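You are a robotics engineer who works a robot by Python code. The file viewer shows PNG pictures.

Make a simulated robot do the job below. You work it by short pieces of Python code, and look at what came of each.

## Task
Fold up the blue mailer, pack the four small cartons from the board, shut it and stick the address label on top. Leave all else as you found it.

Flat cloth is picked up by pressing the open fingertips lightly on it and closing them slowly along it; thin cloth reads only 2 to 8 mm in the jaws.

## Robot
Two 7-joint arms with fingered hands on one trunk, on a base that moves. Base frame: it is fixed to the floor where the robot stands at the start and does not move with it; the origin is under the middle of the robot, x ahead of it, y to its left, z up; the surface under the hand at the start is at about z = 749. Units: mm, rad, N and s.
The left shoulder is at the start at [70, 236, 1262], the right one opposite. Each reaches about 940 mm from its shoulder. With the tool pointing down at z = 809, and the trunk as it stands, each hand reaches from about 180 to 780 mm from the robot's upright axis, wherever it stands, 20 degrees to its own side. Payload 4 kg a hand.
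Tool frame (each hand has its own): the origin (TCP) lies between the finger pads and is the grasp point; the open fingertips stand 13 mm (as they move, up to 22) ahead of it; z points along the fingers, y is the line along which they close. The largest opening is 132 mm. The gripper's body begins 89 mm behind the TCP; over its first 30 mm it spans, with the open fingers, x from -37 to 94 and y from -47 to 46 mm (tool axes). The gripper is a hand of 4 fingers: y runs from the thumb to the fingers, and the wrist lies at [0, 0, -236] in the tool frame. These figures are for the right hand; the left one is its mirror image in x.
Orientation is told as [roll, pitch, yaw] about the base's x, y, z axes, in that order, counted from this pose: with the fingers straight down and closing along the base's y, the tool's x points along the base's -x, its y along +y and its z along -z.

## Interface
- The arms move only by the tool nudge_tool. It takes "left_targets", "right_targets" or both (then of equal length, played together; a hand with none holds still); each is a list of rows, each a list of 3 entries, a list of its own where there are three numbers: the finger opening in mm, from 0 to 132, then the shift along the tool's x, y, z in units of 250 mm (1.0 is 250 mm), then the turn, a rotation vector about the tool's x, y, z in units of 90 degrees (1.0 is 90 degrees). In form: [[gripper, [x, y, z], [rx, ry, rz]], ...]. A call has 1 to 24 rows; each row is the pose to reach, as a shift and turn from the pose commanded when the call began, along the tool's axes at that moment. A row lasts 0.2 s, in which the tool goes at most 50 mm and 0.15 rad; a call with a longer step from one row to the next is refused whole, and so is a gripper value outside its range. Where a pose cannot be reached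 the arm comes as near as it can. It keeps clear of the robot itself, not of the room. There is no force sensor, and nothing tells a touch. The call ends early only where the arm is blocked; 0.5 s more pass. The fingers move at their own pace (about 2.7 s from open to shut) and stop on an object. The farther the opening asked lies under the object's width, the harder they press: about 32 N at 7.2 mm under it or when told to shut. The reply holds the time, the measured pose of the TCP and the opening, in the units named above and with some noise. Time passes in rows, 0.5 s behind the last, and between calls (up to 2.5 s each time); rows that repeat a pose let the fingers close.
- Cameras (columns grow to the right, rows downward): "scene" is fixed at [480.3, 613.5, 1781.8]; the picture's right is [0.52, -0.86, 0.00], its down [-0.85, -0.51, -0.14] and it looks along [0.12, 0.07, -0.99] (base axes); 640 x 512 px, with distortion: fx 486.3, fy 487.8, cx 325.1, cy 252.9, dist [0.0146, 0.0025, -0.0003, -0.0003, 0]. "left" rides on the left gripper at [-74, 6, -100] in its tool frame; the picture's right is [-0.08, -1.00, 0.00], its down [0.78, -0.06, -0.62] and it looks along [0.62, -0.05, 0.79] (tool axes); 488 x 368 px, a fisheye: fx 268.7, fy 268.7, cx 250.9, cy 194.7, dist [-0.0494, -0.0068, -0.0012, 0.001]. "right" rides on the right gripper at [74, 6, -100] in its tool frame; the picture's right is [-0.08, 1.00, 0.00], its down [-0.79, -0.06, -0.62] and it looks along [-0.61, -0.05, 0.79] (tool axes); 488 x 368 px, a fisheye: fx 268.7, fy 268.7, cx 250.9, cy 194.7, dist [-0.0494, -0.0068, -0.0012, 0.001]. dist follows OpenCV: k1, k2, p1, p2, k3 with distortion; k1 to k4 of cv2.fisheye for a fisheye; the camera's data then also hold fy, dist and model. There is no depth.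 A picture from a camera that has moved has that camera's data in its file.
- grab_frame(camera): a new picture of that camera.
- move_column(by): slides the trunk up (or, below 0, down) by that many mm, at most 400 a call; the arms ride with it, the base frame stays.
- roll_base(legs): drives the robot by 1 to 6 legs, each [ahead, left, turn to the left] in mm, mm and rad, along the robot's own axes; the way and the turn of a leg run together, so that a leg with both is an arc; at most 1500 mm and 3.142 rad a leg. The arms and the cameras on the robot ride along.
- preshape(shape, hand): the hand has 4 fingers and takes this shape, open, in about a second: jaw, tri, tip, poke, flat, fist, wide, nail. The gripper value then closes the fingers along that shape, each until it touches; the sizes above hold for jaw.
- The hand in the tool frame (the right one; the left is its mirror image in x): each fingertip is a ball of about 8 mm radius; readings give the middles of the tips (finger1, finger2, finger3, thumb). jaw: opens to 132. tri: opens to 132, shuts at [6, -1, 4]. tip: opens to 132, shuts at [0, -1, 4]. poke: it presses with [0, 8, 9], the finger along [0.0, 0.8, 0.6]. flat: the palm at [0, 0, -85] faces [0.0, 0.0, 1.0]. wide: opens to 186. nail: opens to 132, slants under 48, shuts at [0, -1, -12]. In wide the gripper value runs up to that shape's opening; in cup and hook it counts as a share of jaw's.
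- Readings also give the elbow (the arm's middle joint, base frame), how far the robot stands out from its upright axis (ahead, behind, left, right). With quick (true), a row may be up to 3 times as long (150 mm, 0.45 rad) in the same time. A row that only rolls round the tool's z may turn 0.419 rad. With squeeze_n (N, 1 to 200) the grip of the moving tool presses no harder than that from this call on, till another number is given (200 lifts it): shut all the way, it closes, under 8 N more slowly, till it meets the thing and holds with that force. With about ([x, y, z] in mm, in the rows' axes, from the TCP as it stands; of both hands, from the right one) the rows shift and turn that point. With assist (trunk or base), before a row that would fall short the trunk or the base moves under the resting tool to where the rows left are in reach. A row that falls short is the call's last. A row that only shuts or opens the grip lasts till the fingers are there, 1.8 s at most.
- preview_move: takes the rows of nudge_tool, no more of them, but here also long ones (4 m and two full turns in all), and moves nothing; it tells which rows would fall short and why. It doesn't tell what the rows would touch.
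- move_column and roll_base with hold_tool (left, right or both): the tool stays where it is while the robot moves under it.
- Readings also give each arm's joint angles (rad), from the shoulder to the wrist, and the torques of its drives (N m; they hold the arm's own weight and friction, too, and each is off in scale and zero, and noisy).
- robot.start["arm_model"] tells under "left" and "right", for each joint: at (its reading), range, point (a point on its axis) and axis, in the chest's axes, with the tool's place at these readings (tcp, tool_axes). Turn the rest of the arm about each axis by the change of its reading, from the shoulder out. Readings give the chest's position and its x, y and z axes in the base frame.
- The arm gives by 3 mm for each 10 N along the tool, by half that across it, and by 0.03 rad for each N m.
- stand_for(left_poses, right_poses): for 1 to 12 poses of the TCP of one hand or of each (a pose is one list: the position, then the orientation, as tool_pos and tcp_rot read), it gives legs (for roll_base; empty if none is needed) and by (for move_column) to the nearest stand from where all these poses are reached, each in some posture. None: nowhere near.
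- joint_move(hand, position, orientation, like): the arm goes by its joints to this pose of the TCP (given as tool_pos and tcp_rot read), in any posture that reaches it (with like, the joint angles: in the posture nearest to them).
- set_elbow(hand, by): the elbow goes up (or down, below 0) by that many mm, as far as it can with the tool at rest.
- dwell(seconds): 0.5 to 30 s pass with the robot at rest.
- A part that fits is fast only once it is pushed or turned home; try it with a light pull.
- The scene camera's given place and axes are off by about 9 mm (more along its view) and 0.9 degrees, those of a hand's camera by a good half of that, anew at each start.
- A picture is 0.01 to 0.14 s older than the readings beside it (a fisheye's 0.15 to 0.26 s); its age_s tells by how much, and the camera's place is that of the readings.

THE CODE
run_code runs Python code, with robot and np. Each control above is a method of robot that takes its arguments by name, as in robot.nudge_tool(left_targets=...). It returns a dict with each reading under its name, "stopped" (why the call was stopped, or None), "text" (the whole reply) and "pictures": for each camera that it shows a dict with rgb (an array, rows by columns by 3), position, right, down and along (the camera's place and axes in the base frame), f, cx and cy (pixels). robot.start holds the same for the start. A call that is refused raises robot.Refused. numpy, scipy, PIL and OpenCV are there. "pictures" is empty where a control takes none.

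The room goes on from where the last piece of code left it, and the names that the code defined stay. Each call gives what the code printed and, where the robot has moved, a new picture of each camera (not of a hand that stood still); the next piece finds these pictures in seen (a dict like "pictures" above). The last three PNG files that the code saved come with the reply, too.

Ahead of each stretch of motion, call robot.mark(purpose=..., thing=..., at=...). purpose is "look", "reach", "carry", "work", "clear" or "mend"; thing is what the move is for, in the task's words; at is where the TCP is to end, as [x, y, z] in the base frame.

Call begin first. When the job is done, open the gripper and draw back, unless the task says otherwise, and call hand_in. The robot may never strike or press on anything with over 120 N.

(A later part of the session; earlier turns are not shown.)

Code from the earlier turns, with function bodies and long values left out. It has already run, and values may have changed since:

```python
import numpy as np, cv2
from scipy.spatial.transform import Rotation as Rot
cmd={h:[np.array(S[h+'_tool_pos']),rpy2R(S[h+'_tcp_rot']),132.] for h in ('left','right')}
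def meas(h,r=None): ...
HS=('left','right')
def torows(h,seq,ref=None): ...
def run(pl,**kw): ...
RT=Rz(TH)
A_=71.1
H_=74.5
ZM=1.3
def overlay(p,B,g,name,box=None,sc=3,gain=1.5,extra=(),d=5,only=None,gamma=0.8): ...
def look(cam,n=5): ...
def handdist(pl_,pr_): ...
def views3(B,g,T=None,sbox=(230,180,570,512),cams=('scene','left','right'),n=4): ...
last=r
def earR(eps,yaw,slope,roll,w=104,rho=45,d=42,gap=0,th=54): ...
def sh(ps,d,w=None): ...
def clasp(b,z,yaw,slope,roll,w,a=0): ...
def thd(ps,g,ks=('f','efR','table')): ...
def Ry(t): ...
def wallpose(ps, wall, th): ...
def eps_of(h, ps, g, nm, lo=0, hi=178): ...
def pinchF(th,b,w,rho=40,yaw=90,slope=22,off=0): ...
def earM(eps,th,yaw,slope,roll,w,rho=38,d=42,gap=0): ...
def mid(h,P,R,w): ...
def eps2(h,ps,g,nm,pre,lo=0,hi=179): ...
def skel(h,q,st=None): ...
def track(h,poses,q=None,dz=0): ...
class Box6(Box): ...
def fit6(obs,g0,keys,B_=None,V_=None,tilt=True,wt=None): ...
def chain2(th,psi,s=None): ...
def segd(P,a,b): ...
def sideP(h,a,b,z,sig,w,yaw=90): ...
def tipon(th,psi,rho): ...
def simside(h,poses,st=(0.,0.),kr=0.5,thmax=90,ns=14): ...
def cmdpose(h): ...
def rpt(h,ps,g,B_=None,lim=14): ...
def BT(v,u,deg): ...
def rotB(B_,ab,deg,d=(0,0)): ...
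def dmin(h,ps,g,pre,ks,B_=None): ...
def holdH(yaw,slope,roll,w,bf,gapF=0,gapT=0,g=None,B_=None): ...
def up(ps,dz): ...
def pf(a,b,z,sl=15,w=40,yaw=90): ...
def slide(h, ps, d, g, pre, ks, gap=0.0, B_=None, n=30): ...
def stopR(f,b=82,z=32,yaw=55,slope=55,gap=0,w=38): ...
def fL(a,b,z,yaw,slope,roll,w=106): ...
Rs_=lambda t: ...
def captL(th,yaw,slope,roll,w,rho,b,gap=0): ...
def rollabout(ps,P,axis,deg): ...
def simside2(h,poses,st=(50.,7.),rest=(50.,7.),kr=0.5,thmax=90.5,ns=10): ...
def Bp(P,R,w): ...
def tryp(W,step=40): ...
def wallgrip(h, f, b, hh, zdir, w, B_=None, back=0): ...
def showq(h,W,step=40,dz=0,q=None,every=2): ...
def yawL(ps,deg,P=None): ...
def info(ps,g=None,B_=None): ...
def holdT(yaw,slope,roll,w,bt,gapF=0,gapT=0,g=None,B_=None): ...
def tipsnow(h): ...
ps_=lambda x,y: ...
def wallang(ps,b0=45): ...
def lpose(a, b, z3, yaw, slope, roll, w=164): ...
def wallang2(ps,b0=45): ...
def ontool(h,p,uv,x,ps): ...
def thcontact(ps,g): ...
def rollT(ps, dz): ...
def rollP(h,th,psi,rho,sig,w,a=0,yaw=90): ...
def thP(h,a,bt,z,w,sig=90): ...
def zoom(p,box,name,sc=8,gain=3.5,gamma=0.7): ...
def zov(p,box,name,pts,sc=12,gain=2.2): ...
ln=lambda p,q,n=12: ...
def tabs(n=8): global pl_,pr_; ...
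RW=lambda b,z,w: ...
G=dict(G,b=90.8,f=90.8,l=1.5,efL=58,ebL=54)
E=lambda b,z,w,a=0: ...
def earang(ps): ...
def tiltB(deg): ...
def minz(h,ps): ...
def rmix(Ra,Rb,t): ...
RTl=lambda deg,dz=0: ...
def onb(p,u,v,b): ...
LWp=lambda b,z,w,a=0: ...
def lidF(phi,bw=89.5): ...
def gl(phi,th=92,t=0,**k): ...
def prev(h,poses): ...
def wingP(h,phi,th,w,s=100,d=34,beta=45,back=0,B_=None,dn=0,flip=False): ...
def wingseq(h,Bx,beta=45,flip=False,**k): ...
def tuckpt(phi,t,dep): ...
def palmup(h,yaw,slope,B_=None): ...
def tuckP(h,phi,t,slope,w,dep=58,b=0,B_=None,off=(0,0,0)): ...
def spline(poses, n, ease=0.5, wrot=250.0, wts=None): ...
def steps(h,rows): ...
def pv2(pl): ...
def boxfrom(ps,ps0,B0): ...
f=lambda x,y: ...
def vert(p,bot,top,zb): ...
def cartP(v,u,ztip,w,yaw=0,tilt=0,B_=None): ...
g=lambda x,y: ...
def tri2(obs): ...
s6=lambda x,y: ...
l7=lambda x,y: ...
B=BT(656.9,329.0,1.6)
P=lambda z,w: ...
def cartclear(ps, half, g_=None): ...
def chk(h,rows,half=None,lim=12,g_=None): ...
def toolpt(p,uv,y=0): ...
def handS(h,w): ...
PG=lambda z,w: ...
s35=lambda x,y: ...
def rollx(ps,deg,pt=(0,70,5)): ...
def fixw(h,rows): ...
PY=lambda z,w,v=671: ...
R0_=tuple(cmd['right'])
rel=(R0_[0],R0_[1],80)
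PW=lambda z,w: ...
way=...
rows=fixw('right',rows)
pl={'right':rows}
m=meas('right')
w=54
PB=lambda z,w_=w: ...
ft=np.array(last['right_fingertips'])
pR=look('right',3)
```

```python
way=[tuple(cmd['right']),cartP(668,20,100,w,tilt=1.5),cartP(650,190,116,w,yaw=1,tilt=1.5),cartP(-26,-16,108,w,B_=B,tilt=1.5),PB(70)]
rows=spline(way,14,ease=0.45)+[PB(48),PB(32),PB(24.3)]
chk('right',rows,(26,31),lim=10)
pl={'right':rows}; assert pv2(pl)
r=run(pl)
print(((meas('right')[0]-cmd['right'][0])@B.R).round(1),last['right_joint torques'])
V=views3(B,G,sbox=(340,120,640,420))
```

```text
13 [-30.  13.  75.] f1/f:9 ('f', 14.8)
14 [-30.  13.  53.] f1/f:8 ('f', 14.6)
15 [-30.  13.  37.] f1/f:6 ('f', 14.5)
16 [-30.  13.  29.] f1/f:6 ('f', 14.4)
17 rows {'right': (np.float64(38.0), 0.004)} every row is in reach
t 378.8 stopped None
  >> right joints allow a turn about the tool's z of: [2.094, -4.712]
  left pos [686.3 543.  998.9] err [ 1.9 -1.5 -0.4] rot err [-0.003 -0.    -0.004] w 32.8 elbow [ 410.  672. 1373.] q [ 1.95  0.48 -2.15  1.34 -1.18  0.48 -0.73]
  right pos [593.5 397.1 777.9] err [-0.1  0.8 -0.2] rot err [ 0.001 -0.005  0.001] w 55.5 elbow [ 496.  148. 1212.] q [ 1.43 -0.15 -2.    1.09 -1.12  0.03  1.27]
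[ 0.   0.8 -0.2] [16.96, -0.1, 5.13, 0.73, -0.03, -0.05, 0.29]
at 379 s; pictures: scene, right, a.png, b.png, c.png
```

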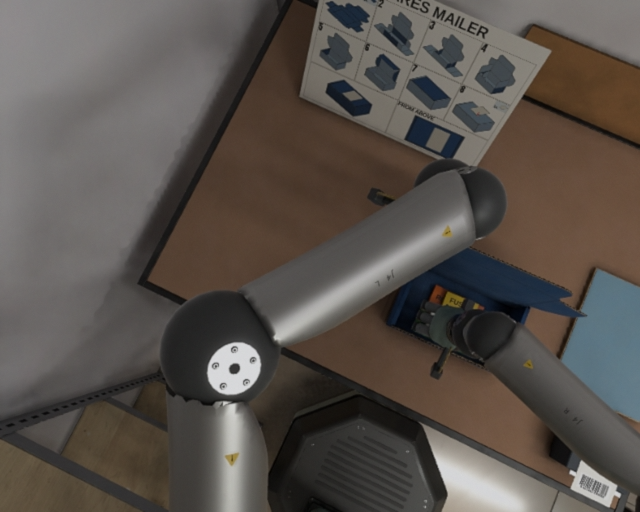

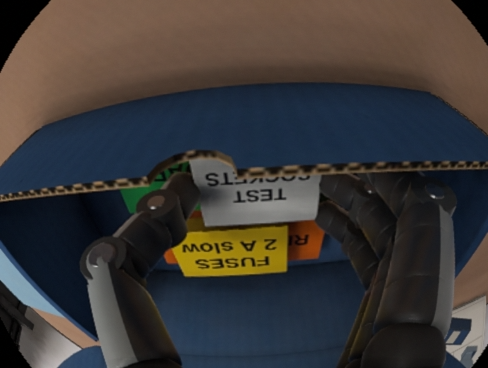

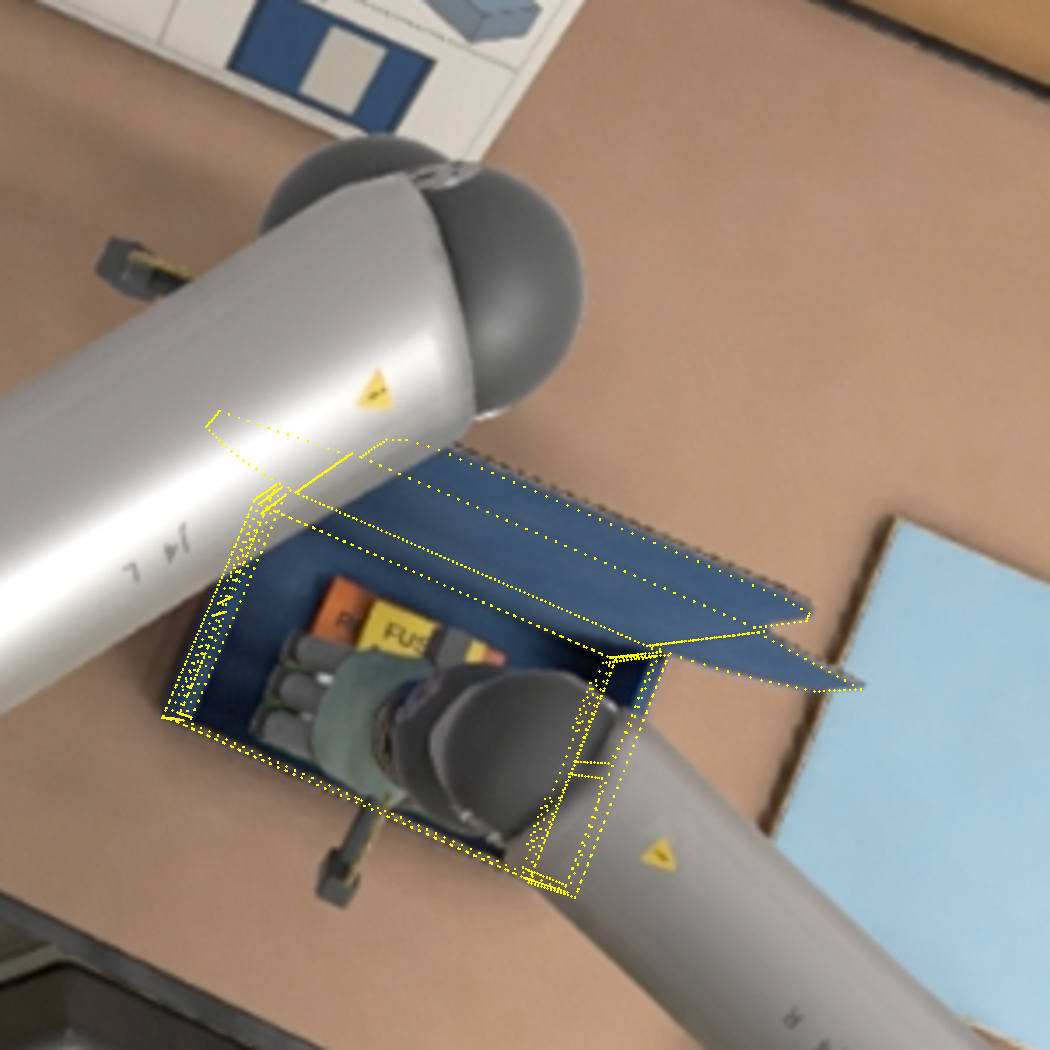

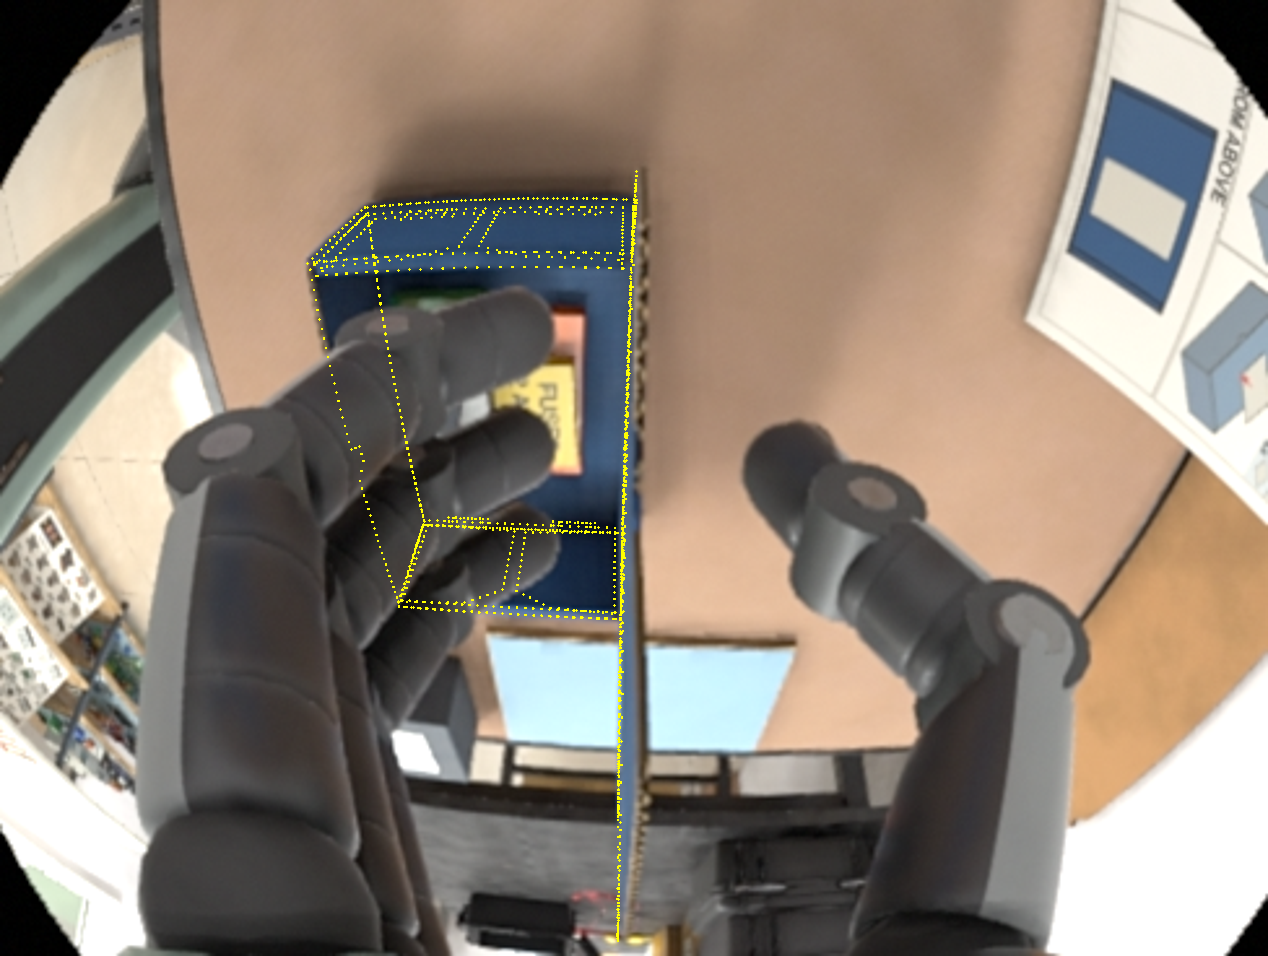

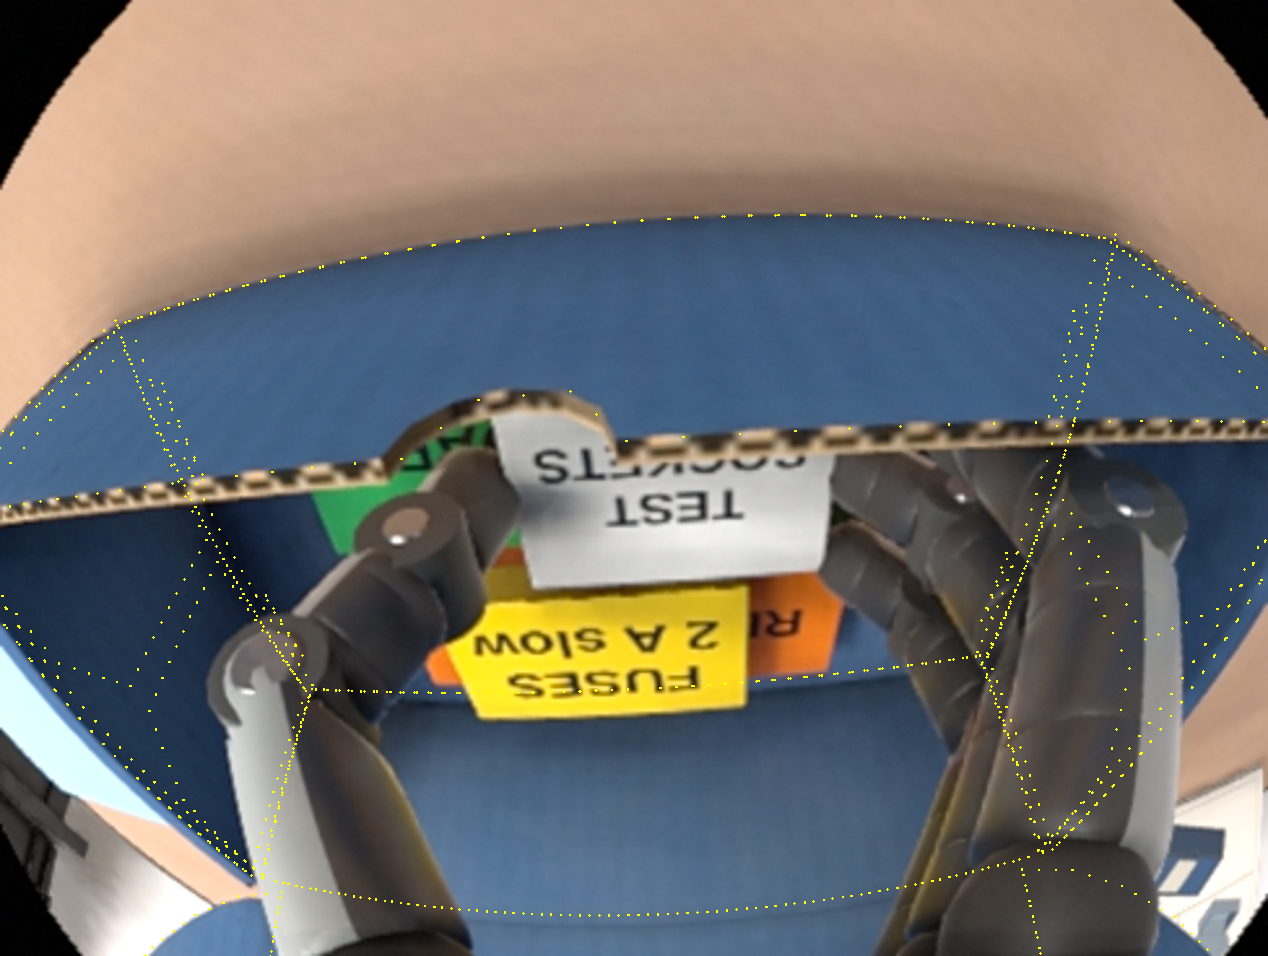

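```python
def lidF(phi,bw=89.0):
    Hh=np.array([A_+H_*np.cos(np.radians(bw)),0,ZM+H_*np.sin(np.radians(bw))]); f=np.radians(phi)
    return Hh,np.array([-np.cos(f),0,np.sin(f)]),np.array([-np.sin(f),0,-np.cos(f)])
def gl(phi,th=92,t=0,**k): return dict(G,b=89.0,l=91-phi,wL=th,wR=th,t=t,**k)
WK=dict(s=95,d=38,beta=81,flip=True)
R0_=tuple(cmd['right']); rel=up((R0_[0],R0_[1],70),-1.3)
Rsb=wingP('right',91.3,0,34,back=62,**WK)
way=[rel,cartP(-28,10,75,70,B_=B,tilt=1.5),(B.p(-18,-30,150),rmix(rel[1],Rsb[1],0.25),58),(B.p(18,-120,232),rmix(rel[1],Rsb[1],0.75),42),Rsb]
rows=fixw('right',[up(R0_,-1.3),rel]+spline(way,19,ease=0.4))
chk('right',rows,lim=16,g_=gl(91.3,0))
SEQ=[(91.3,0),(91,7),(91,15),(90.5,23),(90,31),(89.5,39),(89,47),(88,55),(87,63),(85.5,71),(84,79),(82,86),(79,92),(75,95.5),(70,96),(64,96),(58,96),(52,96),(47,95.5),(43,94),(41,91)]
for h in HS:
    print(h,[rpt(h,wingP(h,ph,th,w_,**WK),gl(ph,th),lim=9) for ph,th,w_ in ((91.3,0,34),(89,47,0),(75,96,0),(41,91,0),(41,90,24))])
WR=[wingP('right',ph,th,0,**WK) for ph,th in SEQ]; WL=[wingP('left',ph,th,0,**WK) for ph,th in SEQ]
Rr_=[rows[6],rows[11],rows[16],rows[-1]]+WR[::2]+[wingP('right',41,90,24,back=50,**WK)]
Ll_=[tuple(cmd['left'])]*4+WL[::2]+[wingP('left',41,90,24,back=50,**WK)]
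print(robot.preview_move(left_targets=torows('left',Ll_),right_targets=torows('right',Rr_))['text'][:500])
pl={'right':rows}; ok=pv2(pl)
```

```text
0 [-30.  13.  28.] f1/f:6 f1tip/base:12 f1tip/table:14 None
1 [-30.  13.  28.] f1/f:6 f1tip/base:12 f1tip/table:14 None
2 [-29.  13.  44.] f1/f:7 None
3 [-29.  12.  63.] f1/f:9 None
4 [-28.  11.  81.] f1tip/f:11 None
left ['', 'thtip/wL:-0 f3tip/l:8', 'f2tip/wL:-0 blk/t:4 f3/l:4', 'thtip/wL:-0 blk/t:5 f3tip/l:6', 'blk/t:5 f3tip/l:6']
right ['', 'thtip/wR:-0 f3tip/l:8', 'f3tip/wR:-0 blk/t:4 f3/l:4', 'thtip/wR:-0 blk/t:5 f3tip/l:6', 'blk/t:5 f3tip/l:6']
right hand would fall short: row 16 (row 16: joint 2, 3, 5 at its end (1 is at the shoulder); short by 21.0 mm and 0.017 rad; another posture of the arm reaches the last pose; with assist the robot looks for a place from which the rows are in reach)
left fingertips at the last pose, as now bent (base frame): [[538.0, 457.0, 865.0], [550.0, 459.0, 885.0], [562.0, 460.0, 904.0], [543.0, 509.0, 885.0]]
right fingertips at the last pose, as now bent (base frame): [[554.0, 311.0, 865.0], [567.0, 312.
21 rows {'right': (np.float64(22.3), 0.112)} every row is in reach
at 379 s; pictures: scene
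```

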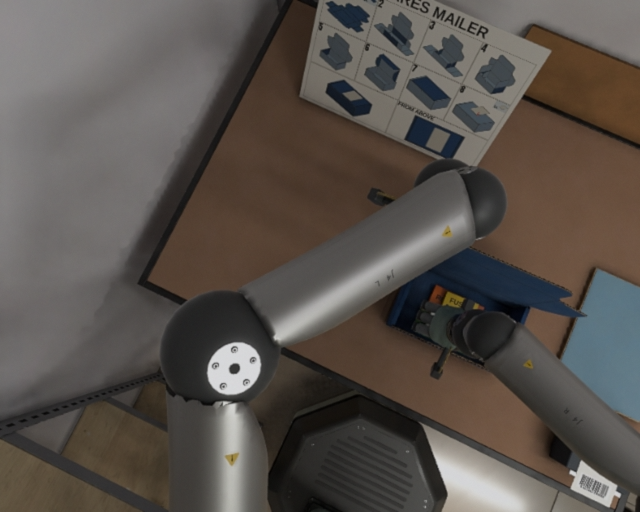

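```python
def yawed(h,ps,deg):
    Q=Rot.from_rotvec([0,0,np.radians(deg)*(1 if h=='right' else -1)]).as_matrix(); return (ps[0],Q@ps[1],ps[2])
for beta in (81,83,85):
    WK=dict(s=95,d=39,beta=beta,flip=True)
    WR=[wingP('right',ph,th,0,**WK) for ph,th in SEQ]; WL=[wingP('left',ph,th,0,**WK) for ph,th in SEQ]
    for nm,tail in (('low',lambda h:[wingP(h,38,91,0,**WK),wingP(h,35,91,0,**WK)]),('out',lambda h:[yawed(h,wingP(h,41,90,24,back=25,**WK),8),yawed(h,wingP(h,41,90,24,back=50,**WK),18)])):
        Rr_=[rows[6],rows[11],rows[16],rows[-1]]+WR[::2]+tail('right'); Ll_=[tuple(cmd['left'])]*4+WL[::2]+tail('left')
        print(beta,nm,robot.preview_move(left_targets=torows('left',Ll_),right_targets=torows('right',Rr_))['text'].split('\n')[0][:150])
    print([rpt('right',wingP('right',ph,th,w_,**WK),gl(ph,th),lim=9) for ph,th,w_ in ((75,96,0),(41,91,0))])
```

```text
81 low right hand would fall short: row 17 (row 17: joint 3, 5 at its end (1 is at the shoulder); short by 7.0 mm and 0.07 rad; another posture of the arm re
81 out left hand would fall short: row 16, 17 (row 16: joint 3 at its end (1 is at the shoulder); short by 23.0 mm and 0.157 rad; another posture of the arm 
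['f3tip/wR:-0 blk/t:5 f3/l:5', 'thtip/wR:-0 blk/t:5 f3tip/l:7']
83 low right hand would fall short: row 17 (row 17: joint 3, 5 at its end (1 is at the shoulder); short by 4.0 mm and 0.035 rad; another posture of the arm r
83 out left hand would fall short: row 16, 17 (row 16: joint 3 at its end (1 is at the shoulder); short by 24.0 mm and 0.157 rad; another posture of the arm 
['f1tip/wR:-0 blk/t:2 f3/l:5', 'thtip/wR:-0 blk/t:2 f3tip/l:7']
85 low every row is in reach
85 out every row is in reach
['blk/t:-0 f2tip/wR:-0 f3/l:4', 'thtip/wR:-0 blk/t:-0 f3/l:6']
at 379 s; pictures: scene
```

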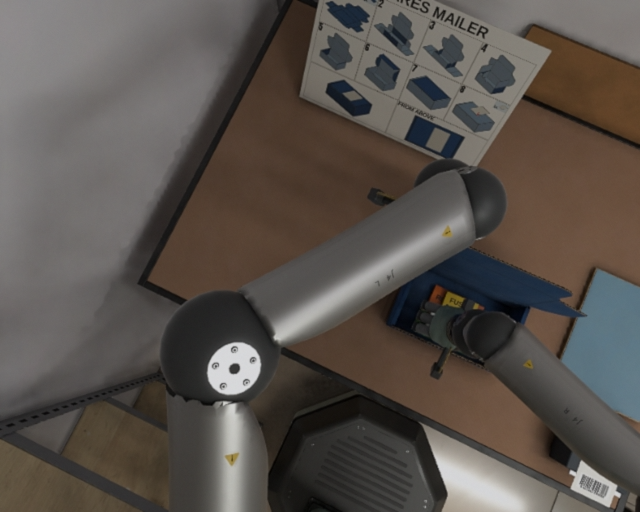

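```python
WK=dict(s=100,d=38.5,beta=85,flip=True)
Rsb=wingP('right',91.3,0,34,back=58,**WK)
way=[rel,cartP(-28,10,75,70,B_=B,tilt=1.5),(B.p(-18,-30,150),rmix(rel[1],Rsb[1],0.25),58),(B.p(18,-116,232),rmix(rel[1],Rsb[1],0.75),42),Rsb]
rows=fixw('right',[up(R0_,-1.3),rel]+spline(way,17,ease=0.4))
chk('right',rows[4:],lim=14,g_=gl(91.3,0)); print([round(x[2]) for x in rows])
pl={'right':rows}; assert pv2(pl)
robot.mark(purpose='reach',thing='right wing of the lid',at=[float(x) for x in wingP('right',91.3,0,34,**WK)[0]])
r=run(pl,squeeze_n=15)
G=gl(91.3,0)
V=views3(B,G,sbox=(340,120,640,420))
```

```text
0 [-28.  10.  88.] f1tip/f:12 None
[54, 70, 70, 70, 70, 66, 62, 59, 59, 53, 53, 48, 48, 43, 43, 39, 39, 34, 34]
19 rows {'right': (np.float64(24.8), 0.125)} every row is in reach
t 384.7 stopped None
  >> right joints allow a turn about the tool's z of: [3.665, -2.793]
  left pos [686.4 542.5 999. ] err [ 2.  -2.  -0.3] rot err [-0.003 -0.    -0.003] w 32.8 elbow [ 411.  671. 1372.] q [ 1.95  0.48 -2.15  1.34 -1.18  0.47 -0.73]
  right pos [716.6 248.4 987.7] err [-0.2  2.1  0.4] rot err [-0.001  0.    -0.   ] w 34.3 elbow [ 502.   32. 1377.] q [ 1.92  0.18 -2.18  1.23 -1.09  0.56 -0.49]
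at 385 s; pictures: scene, right, a.png, b.png, c.png
```

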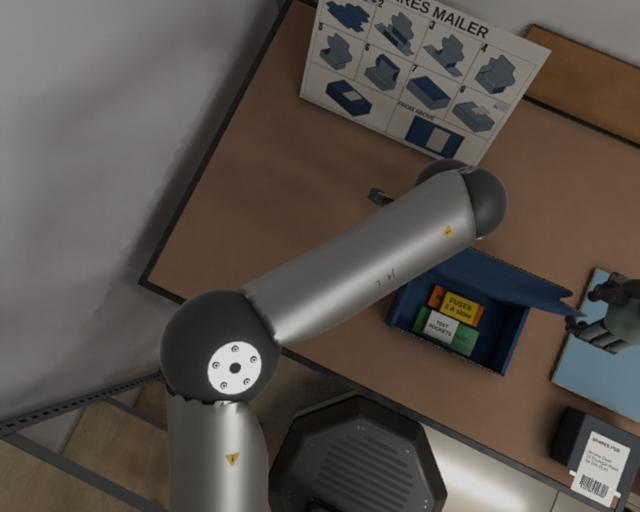

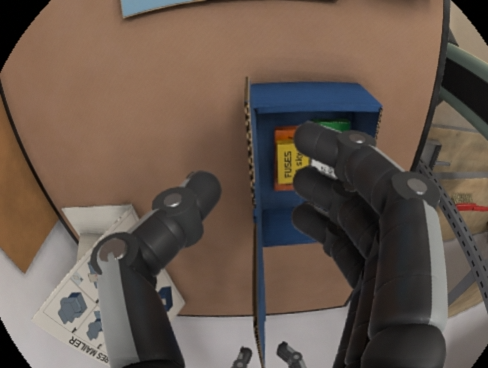

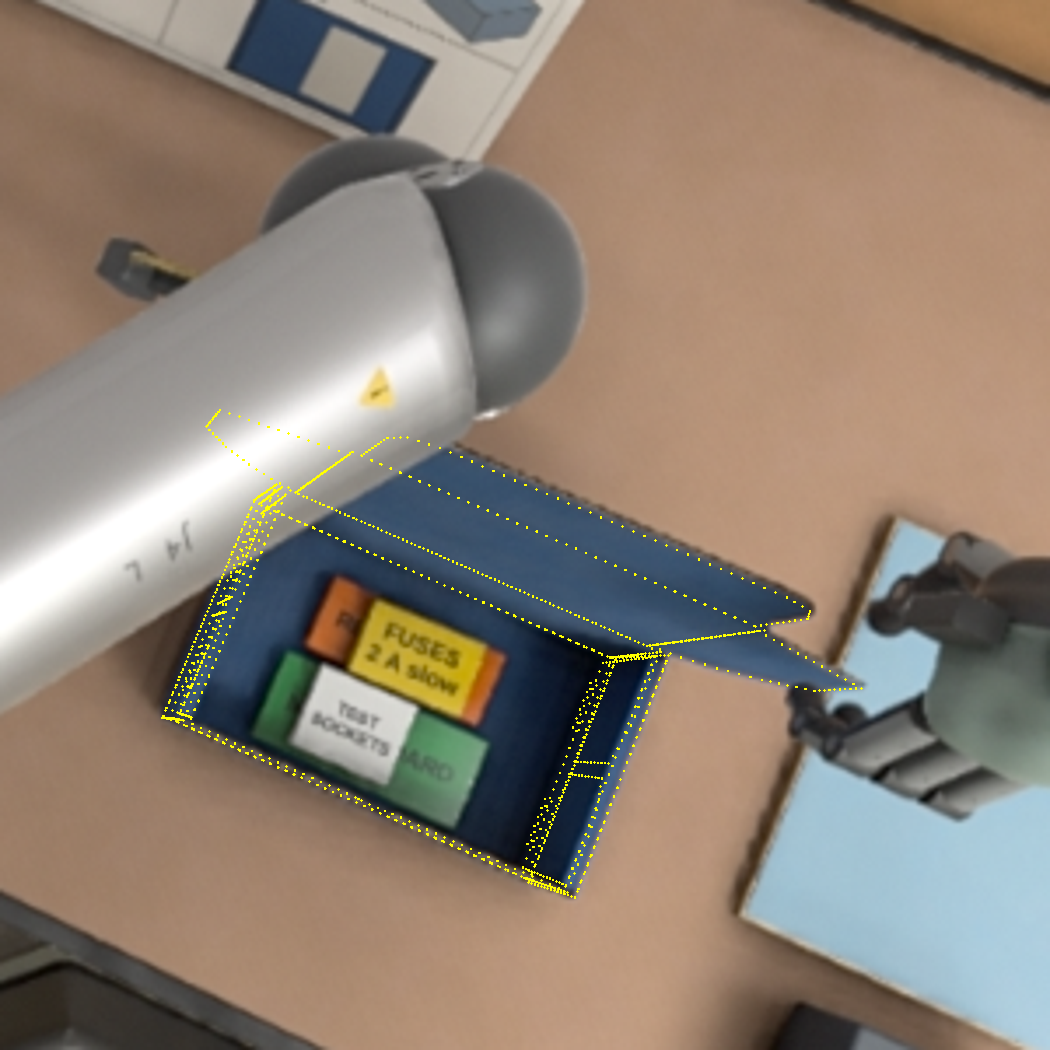

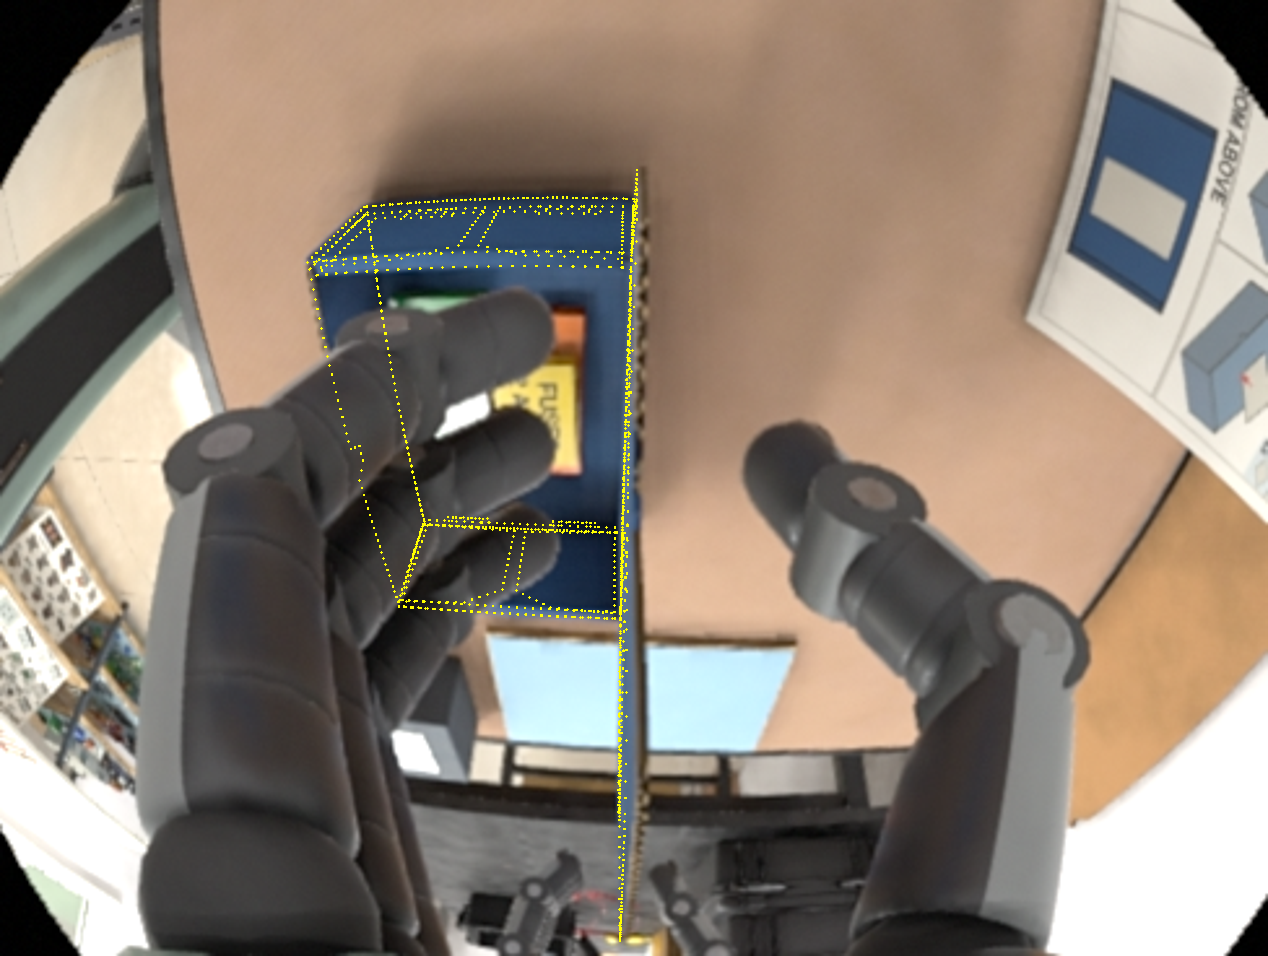

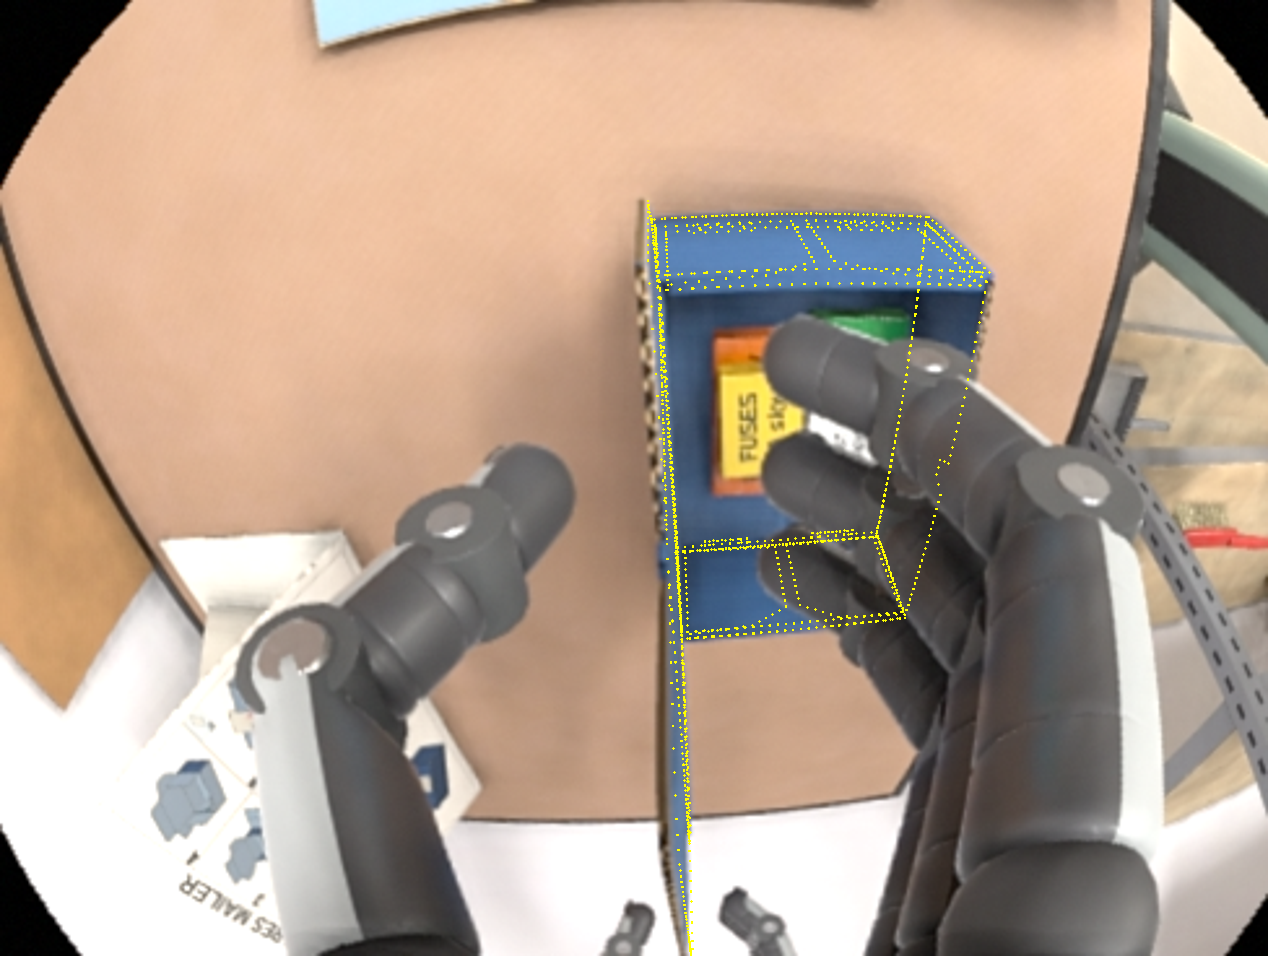

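```python
pl={}
for h in HS:
    b0=75 if h=='left' else 58
    pl[h]=[wingP(h,92.3,0,w_,back=b0*k,**WK) for k,w_ in ((0.72,34),(0.42,28),(0.15,22),(0,16))]+[wingP(h,92.3,0,0,**WK)]*3
    # keep the same TCP for the closing rows
    pl[h][3]=(pl[h][4][0],pl[h][4][1],16)
assert pv2(pl)
robot.mark(purpose='reach',thing='both wings of the lid',at=[float(x) for x in pl['right'][-1][0]])
r=run(pl,squeeze_n=12)
G=gl(92.3,0)
V=views3(B,G,sbox=(340,120,640,420))
print(tipsnow('left').round(1),tipsnow('right').round(1))
```

```text
7 rows {'left': (np.float64(22.5), 0.049), 'right': (np.float64(17.4), 0.017)} every row is in reach
t 388.2 stopped None
  >> left joints allow a turn about the tool's z of: [2.443, -3.84]
  >> right joints allow a turn about the tool's z of: [3.665, -2.793]
  left pos [683.1 539.  928. ] err [ 0.7 -1.4 -1.5] rot err [-0.003 -0.001 -0.004] w 0.0 elbow [ 426.  662. 1337.] q [ 1.81  0.45 -2.16  1.27 -1.12  0.44 -0.72]
  right pos [716.9 251.6 929.4] err [ 0.1  0.2 -0.1] rot err [-0.     0.001 -0.003] w 0.1 elbow [ 513.   45. 1338.] q [ 1.81  0.14 -2.2   1.16 -1.04  0.52 -0.5 ]
[[-22.1   6.6   4.9]
 [  0.3   5.3   4.8]
 [ 23.5   5.1   5.8]
 [  1.2  -9.6   3.3]] [[ 22.2   7.1   4.9]
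 [ -1.1   7.4   4.9]
 [-24.3   7.8   5. ]
 [ -1.3  -8.6   3.3]]
at 388 s; pictures: scene, right, left, a.png, b.png, c.png
```

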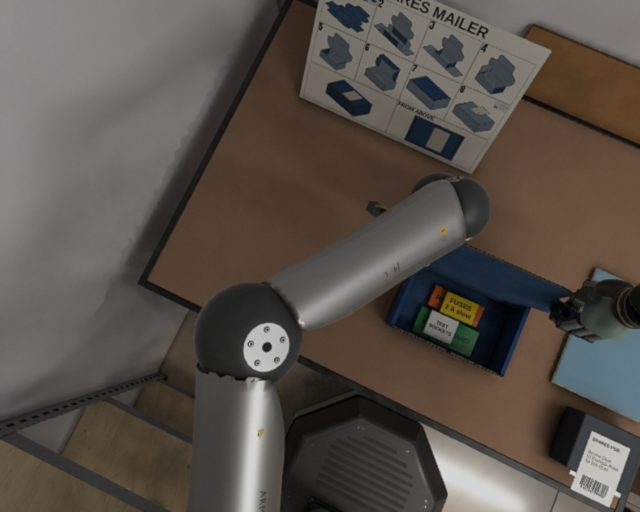

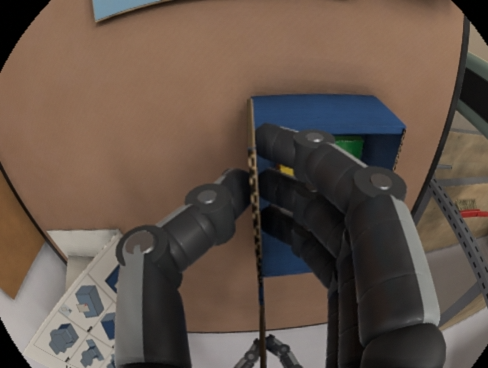

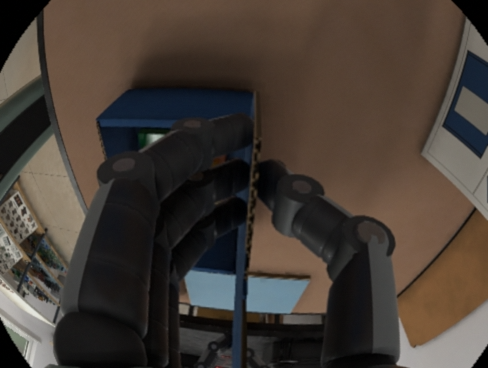

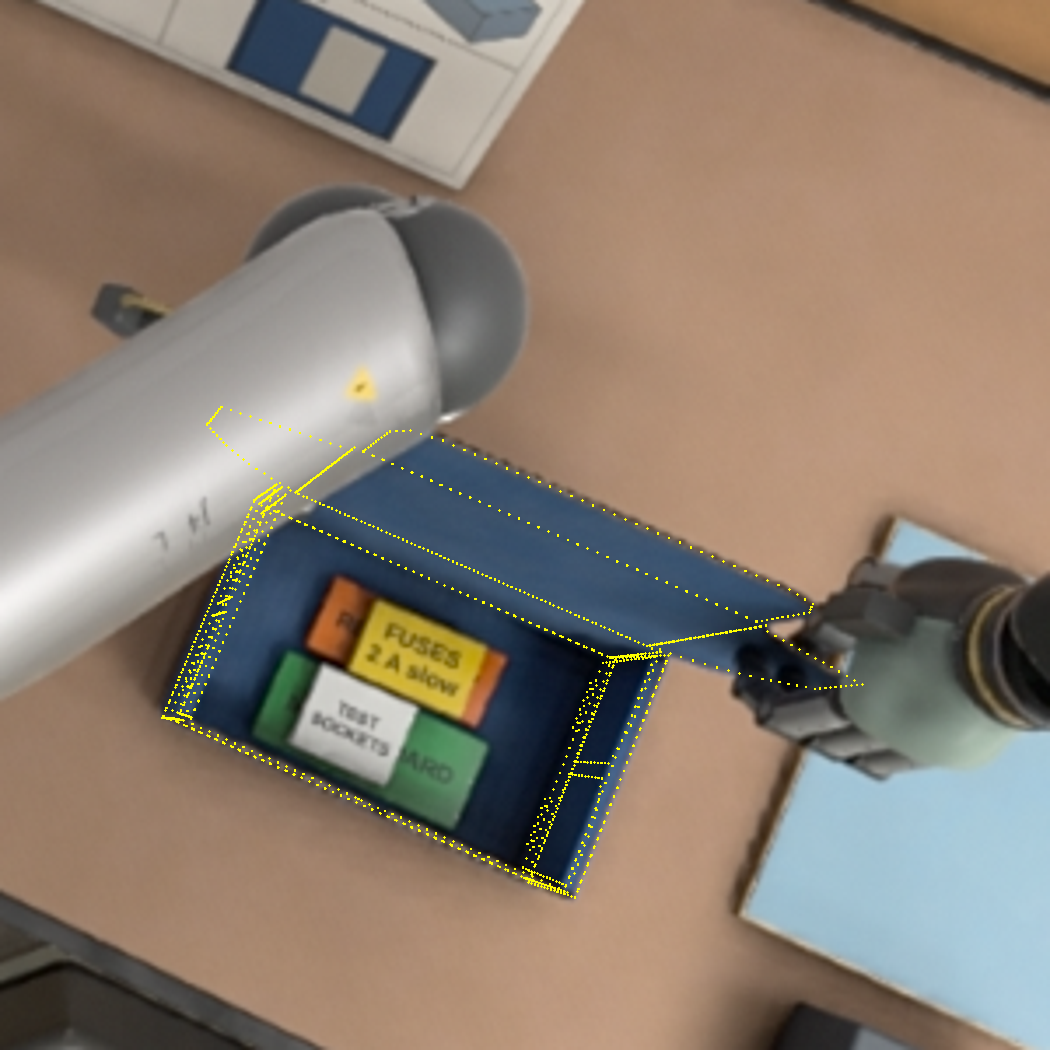

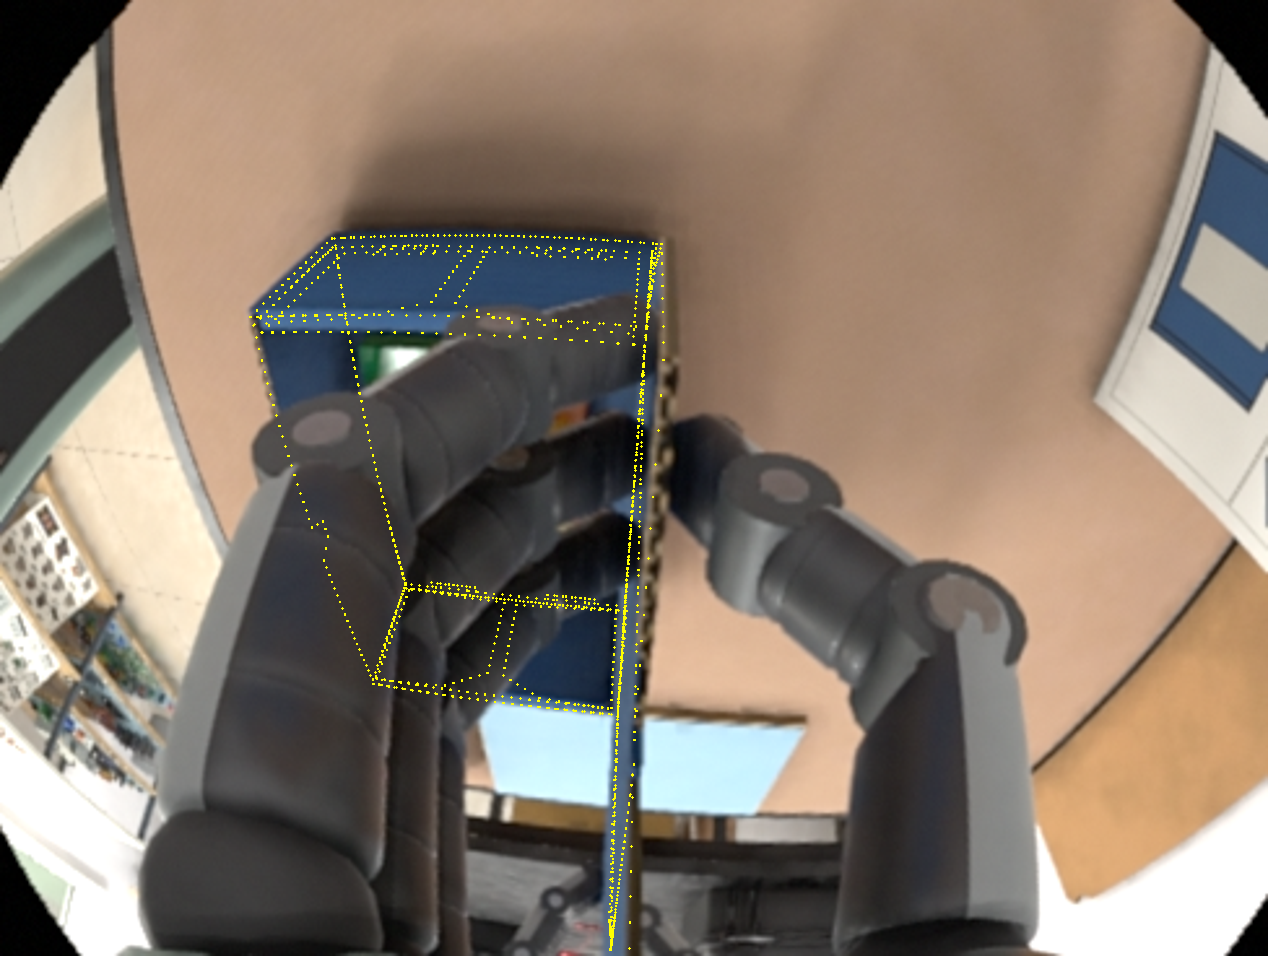

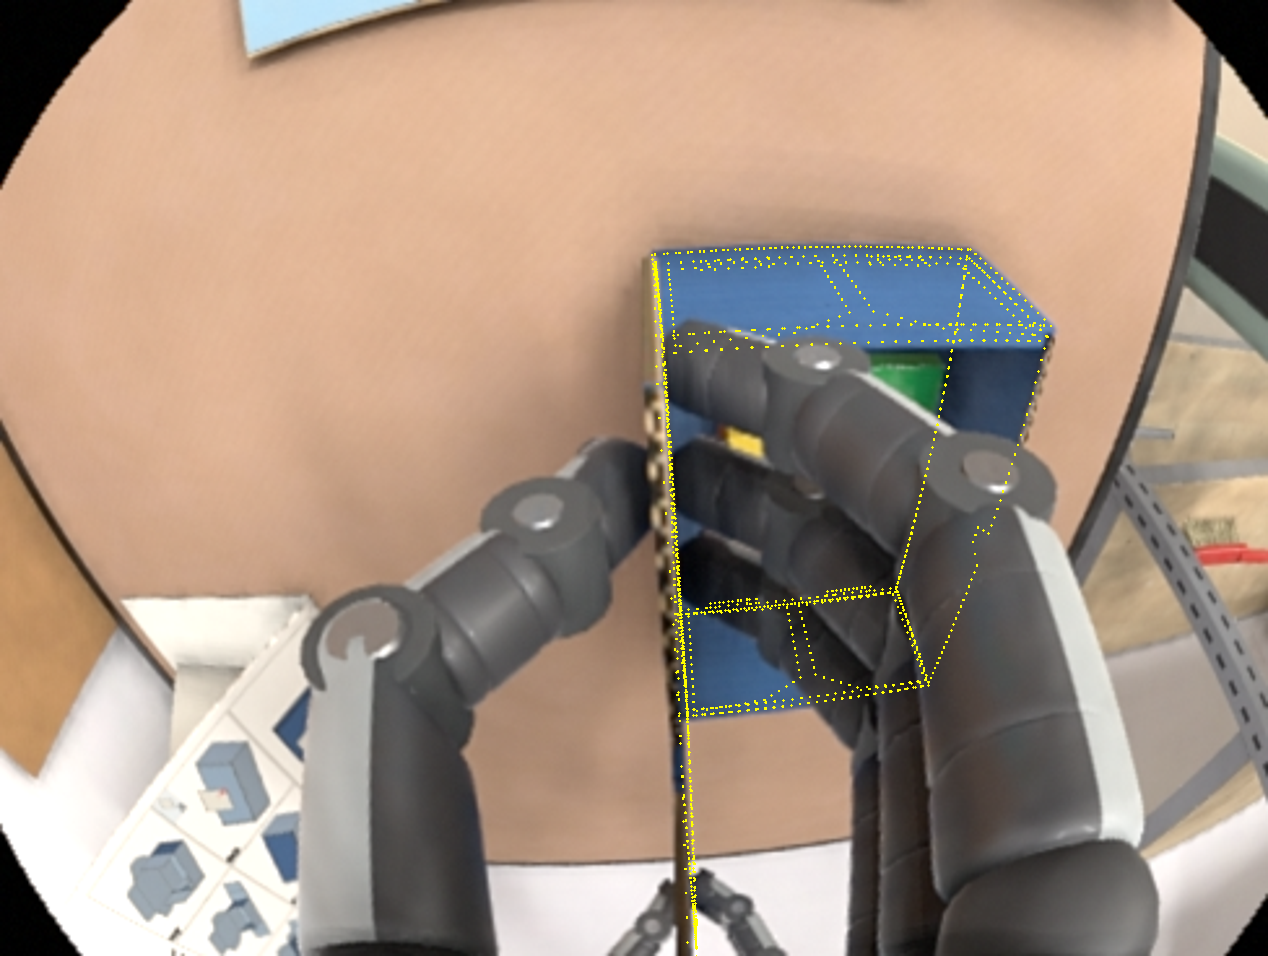

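```python
n=17; u=np.arange(1,n+1)/n; u=0.55*u+0.45*(3*u**2-2*u**3)
TH=96*u; PH=92.3-14*u**3
pl={h:[wingP(h,ph,th,0,**WK) for ph,th in zip(PH,TH)] for h in HS}
assert pv2(pl)
for h in HS: print(h,[S[3].round().tolist() for q,e,S in track(h,pl[h])][::4])
print(handdist(pl['left'][-1],pl['right'][-1]))
robot.mark(purpose='work',thing='both wings of the lid (fold in)',at=[float(x) for x in pl['right'][-1][0]])
r=run(pl)
G=gl(PH[-1],96)
V=views3(B,G,sbox=(340,120,640,420))
```

```text
17 rows {'left': (np.float64(5.9), 0.121), 'right': (np.float64(5.9), 0.121)} every row is in reach
left [[486.0, 622.0, 1332.0], [478.0, 642.0, 1325.0], [470.0, 660.0, 1316.0], [465.0, 670.0, 1305.0], [464.0, 672.0, 1294.0]]
right [[517.0, -1.0, 1334.0], [516.0, -21.0, 1329.0], [516.0, -36.0, 1319.0], [517.0, -39.0, 1307.0], [518.0, -35.0, 1295.0]]
('wrist', 'wrist', 87)
t 392.0 stopped None
  >> left joints allow a turn about the tool's z of: [4.538, -1.745]
  >> right joints allow a turn about the tool's z of: [1.571, -4.712]
  left pos [626.5 488.8 920.1] err [ 0.6 -0.6  0.5] rot err [ 0.    -0.002  0.   ] w 0.0 elbow [ 399.  714. 1300.] q [ 1.69  0.63 -1.88  1.86 -1.23 -0.26  1.33]
  right pos [648.8 286.7 920.3] err [-1.  -1.   0.7] rot err [ 0.002 -0.002 -0.003] w 0.2 elbow [ 518.   12. 1300.] q [ 1.68  0.26 -1.86  1.67 -1.25 -0.22  1.5 ]
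at 392 s; pictures: scene, right, left, a.png, b.png, c.png
```

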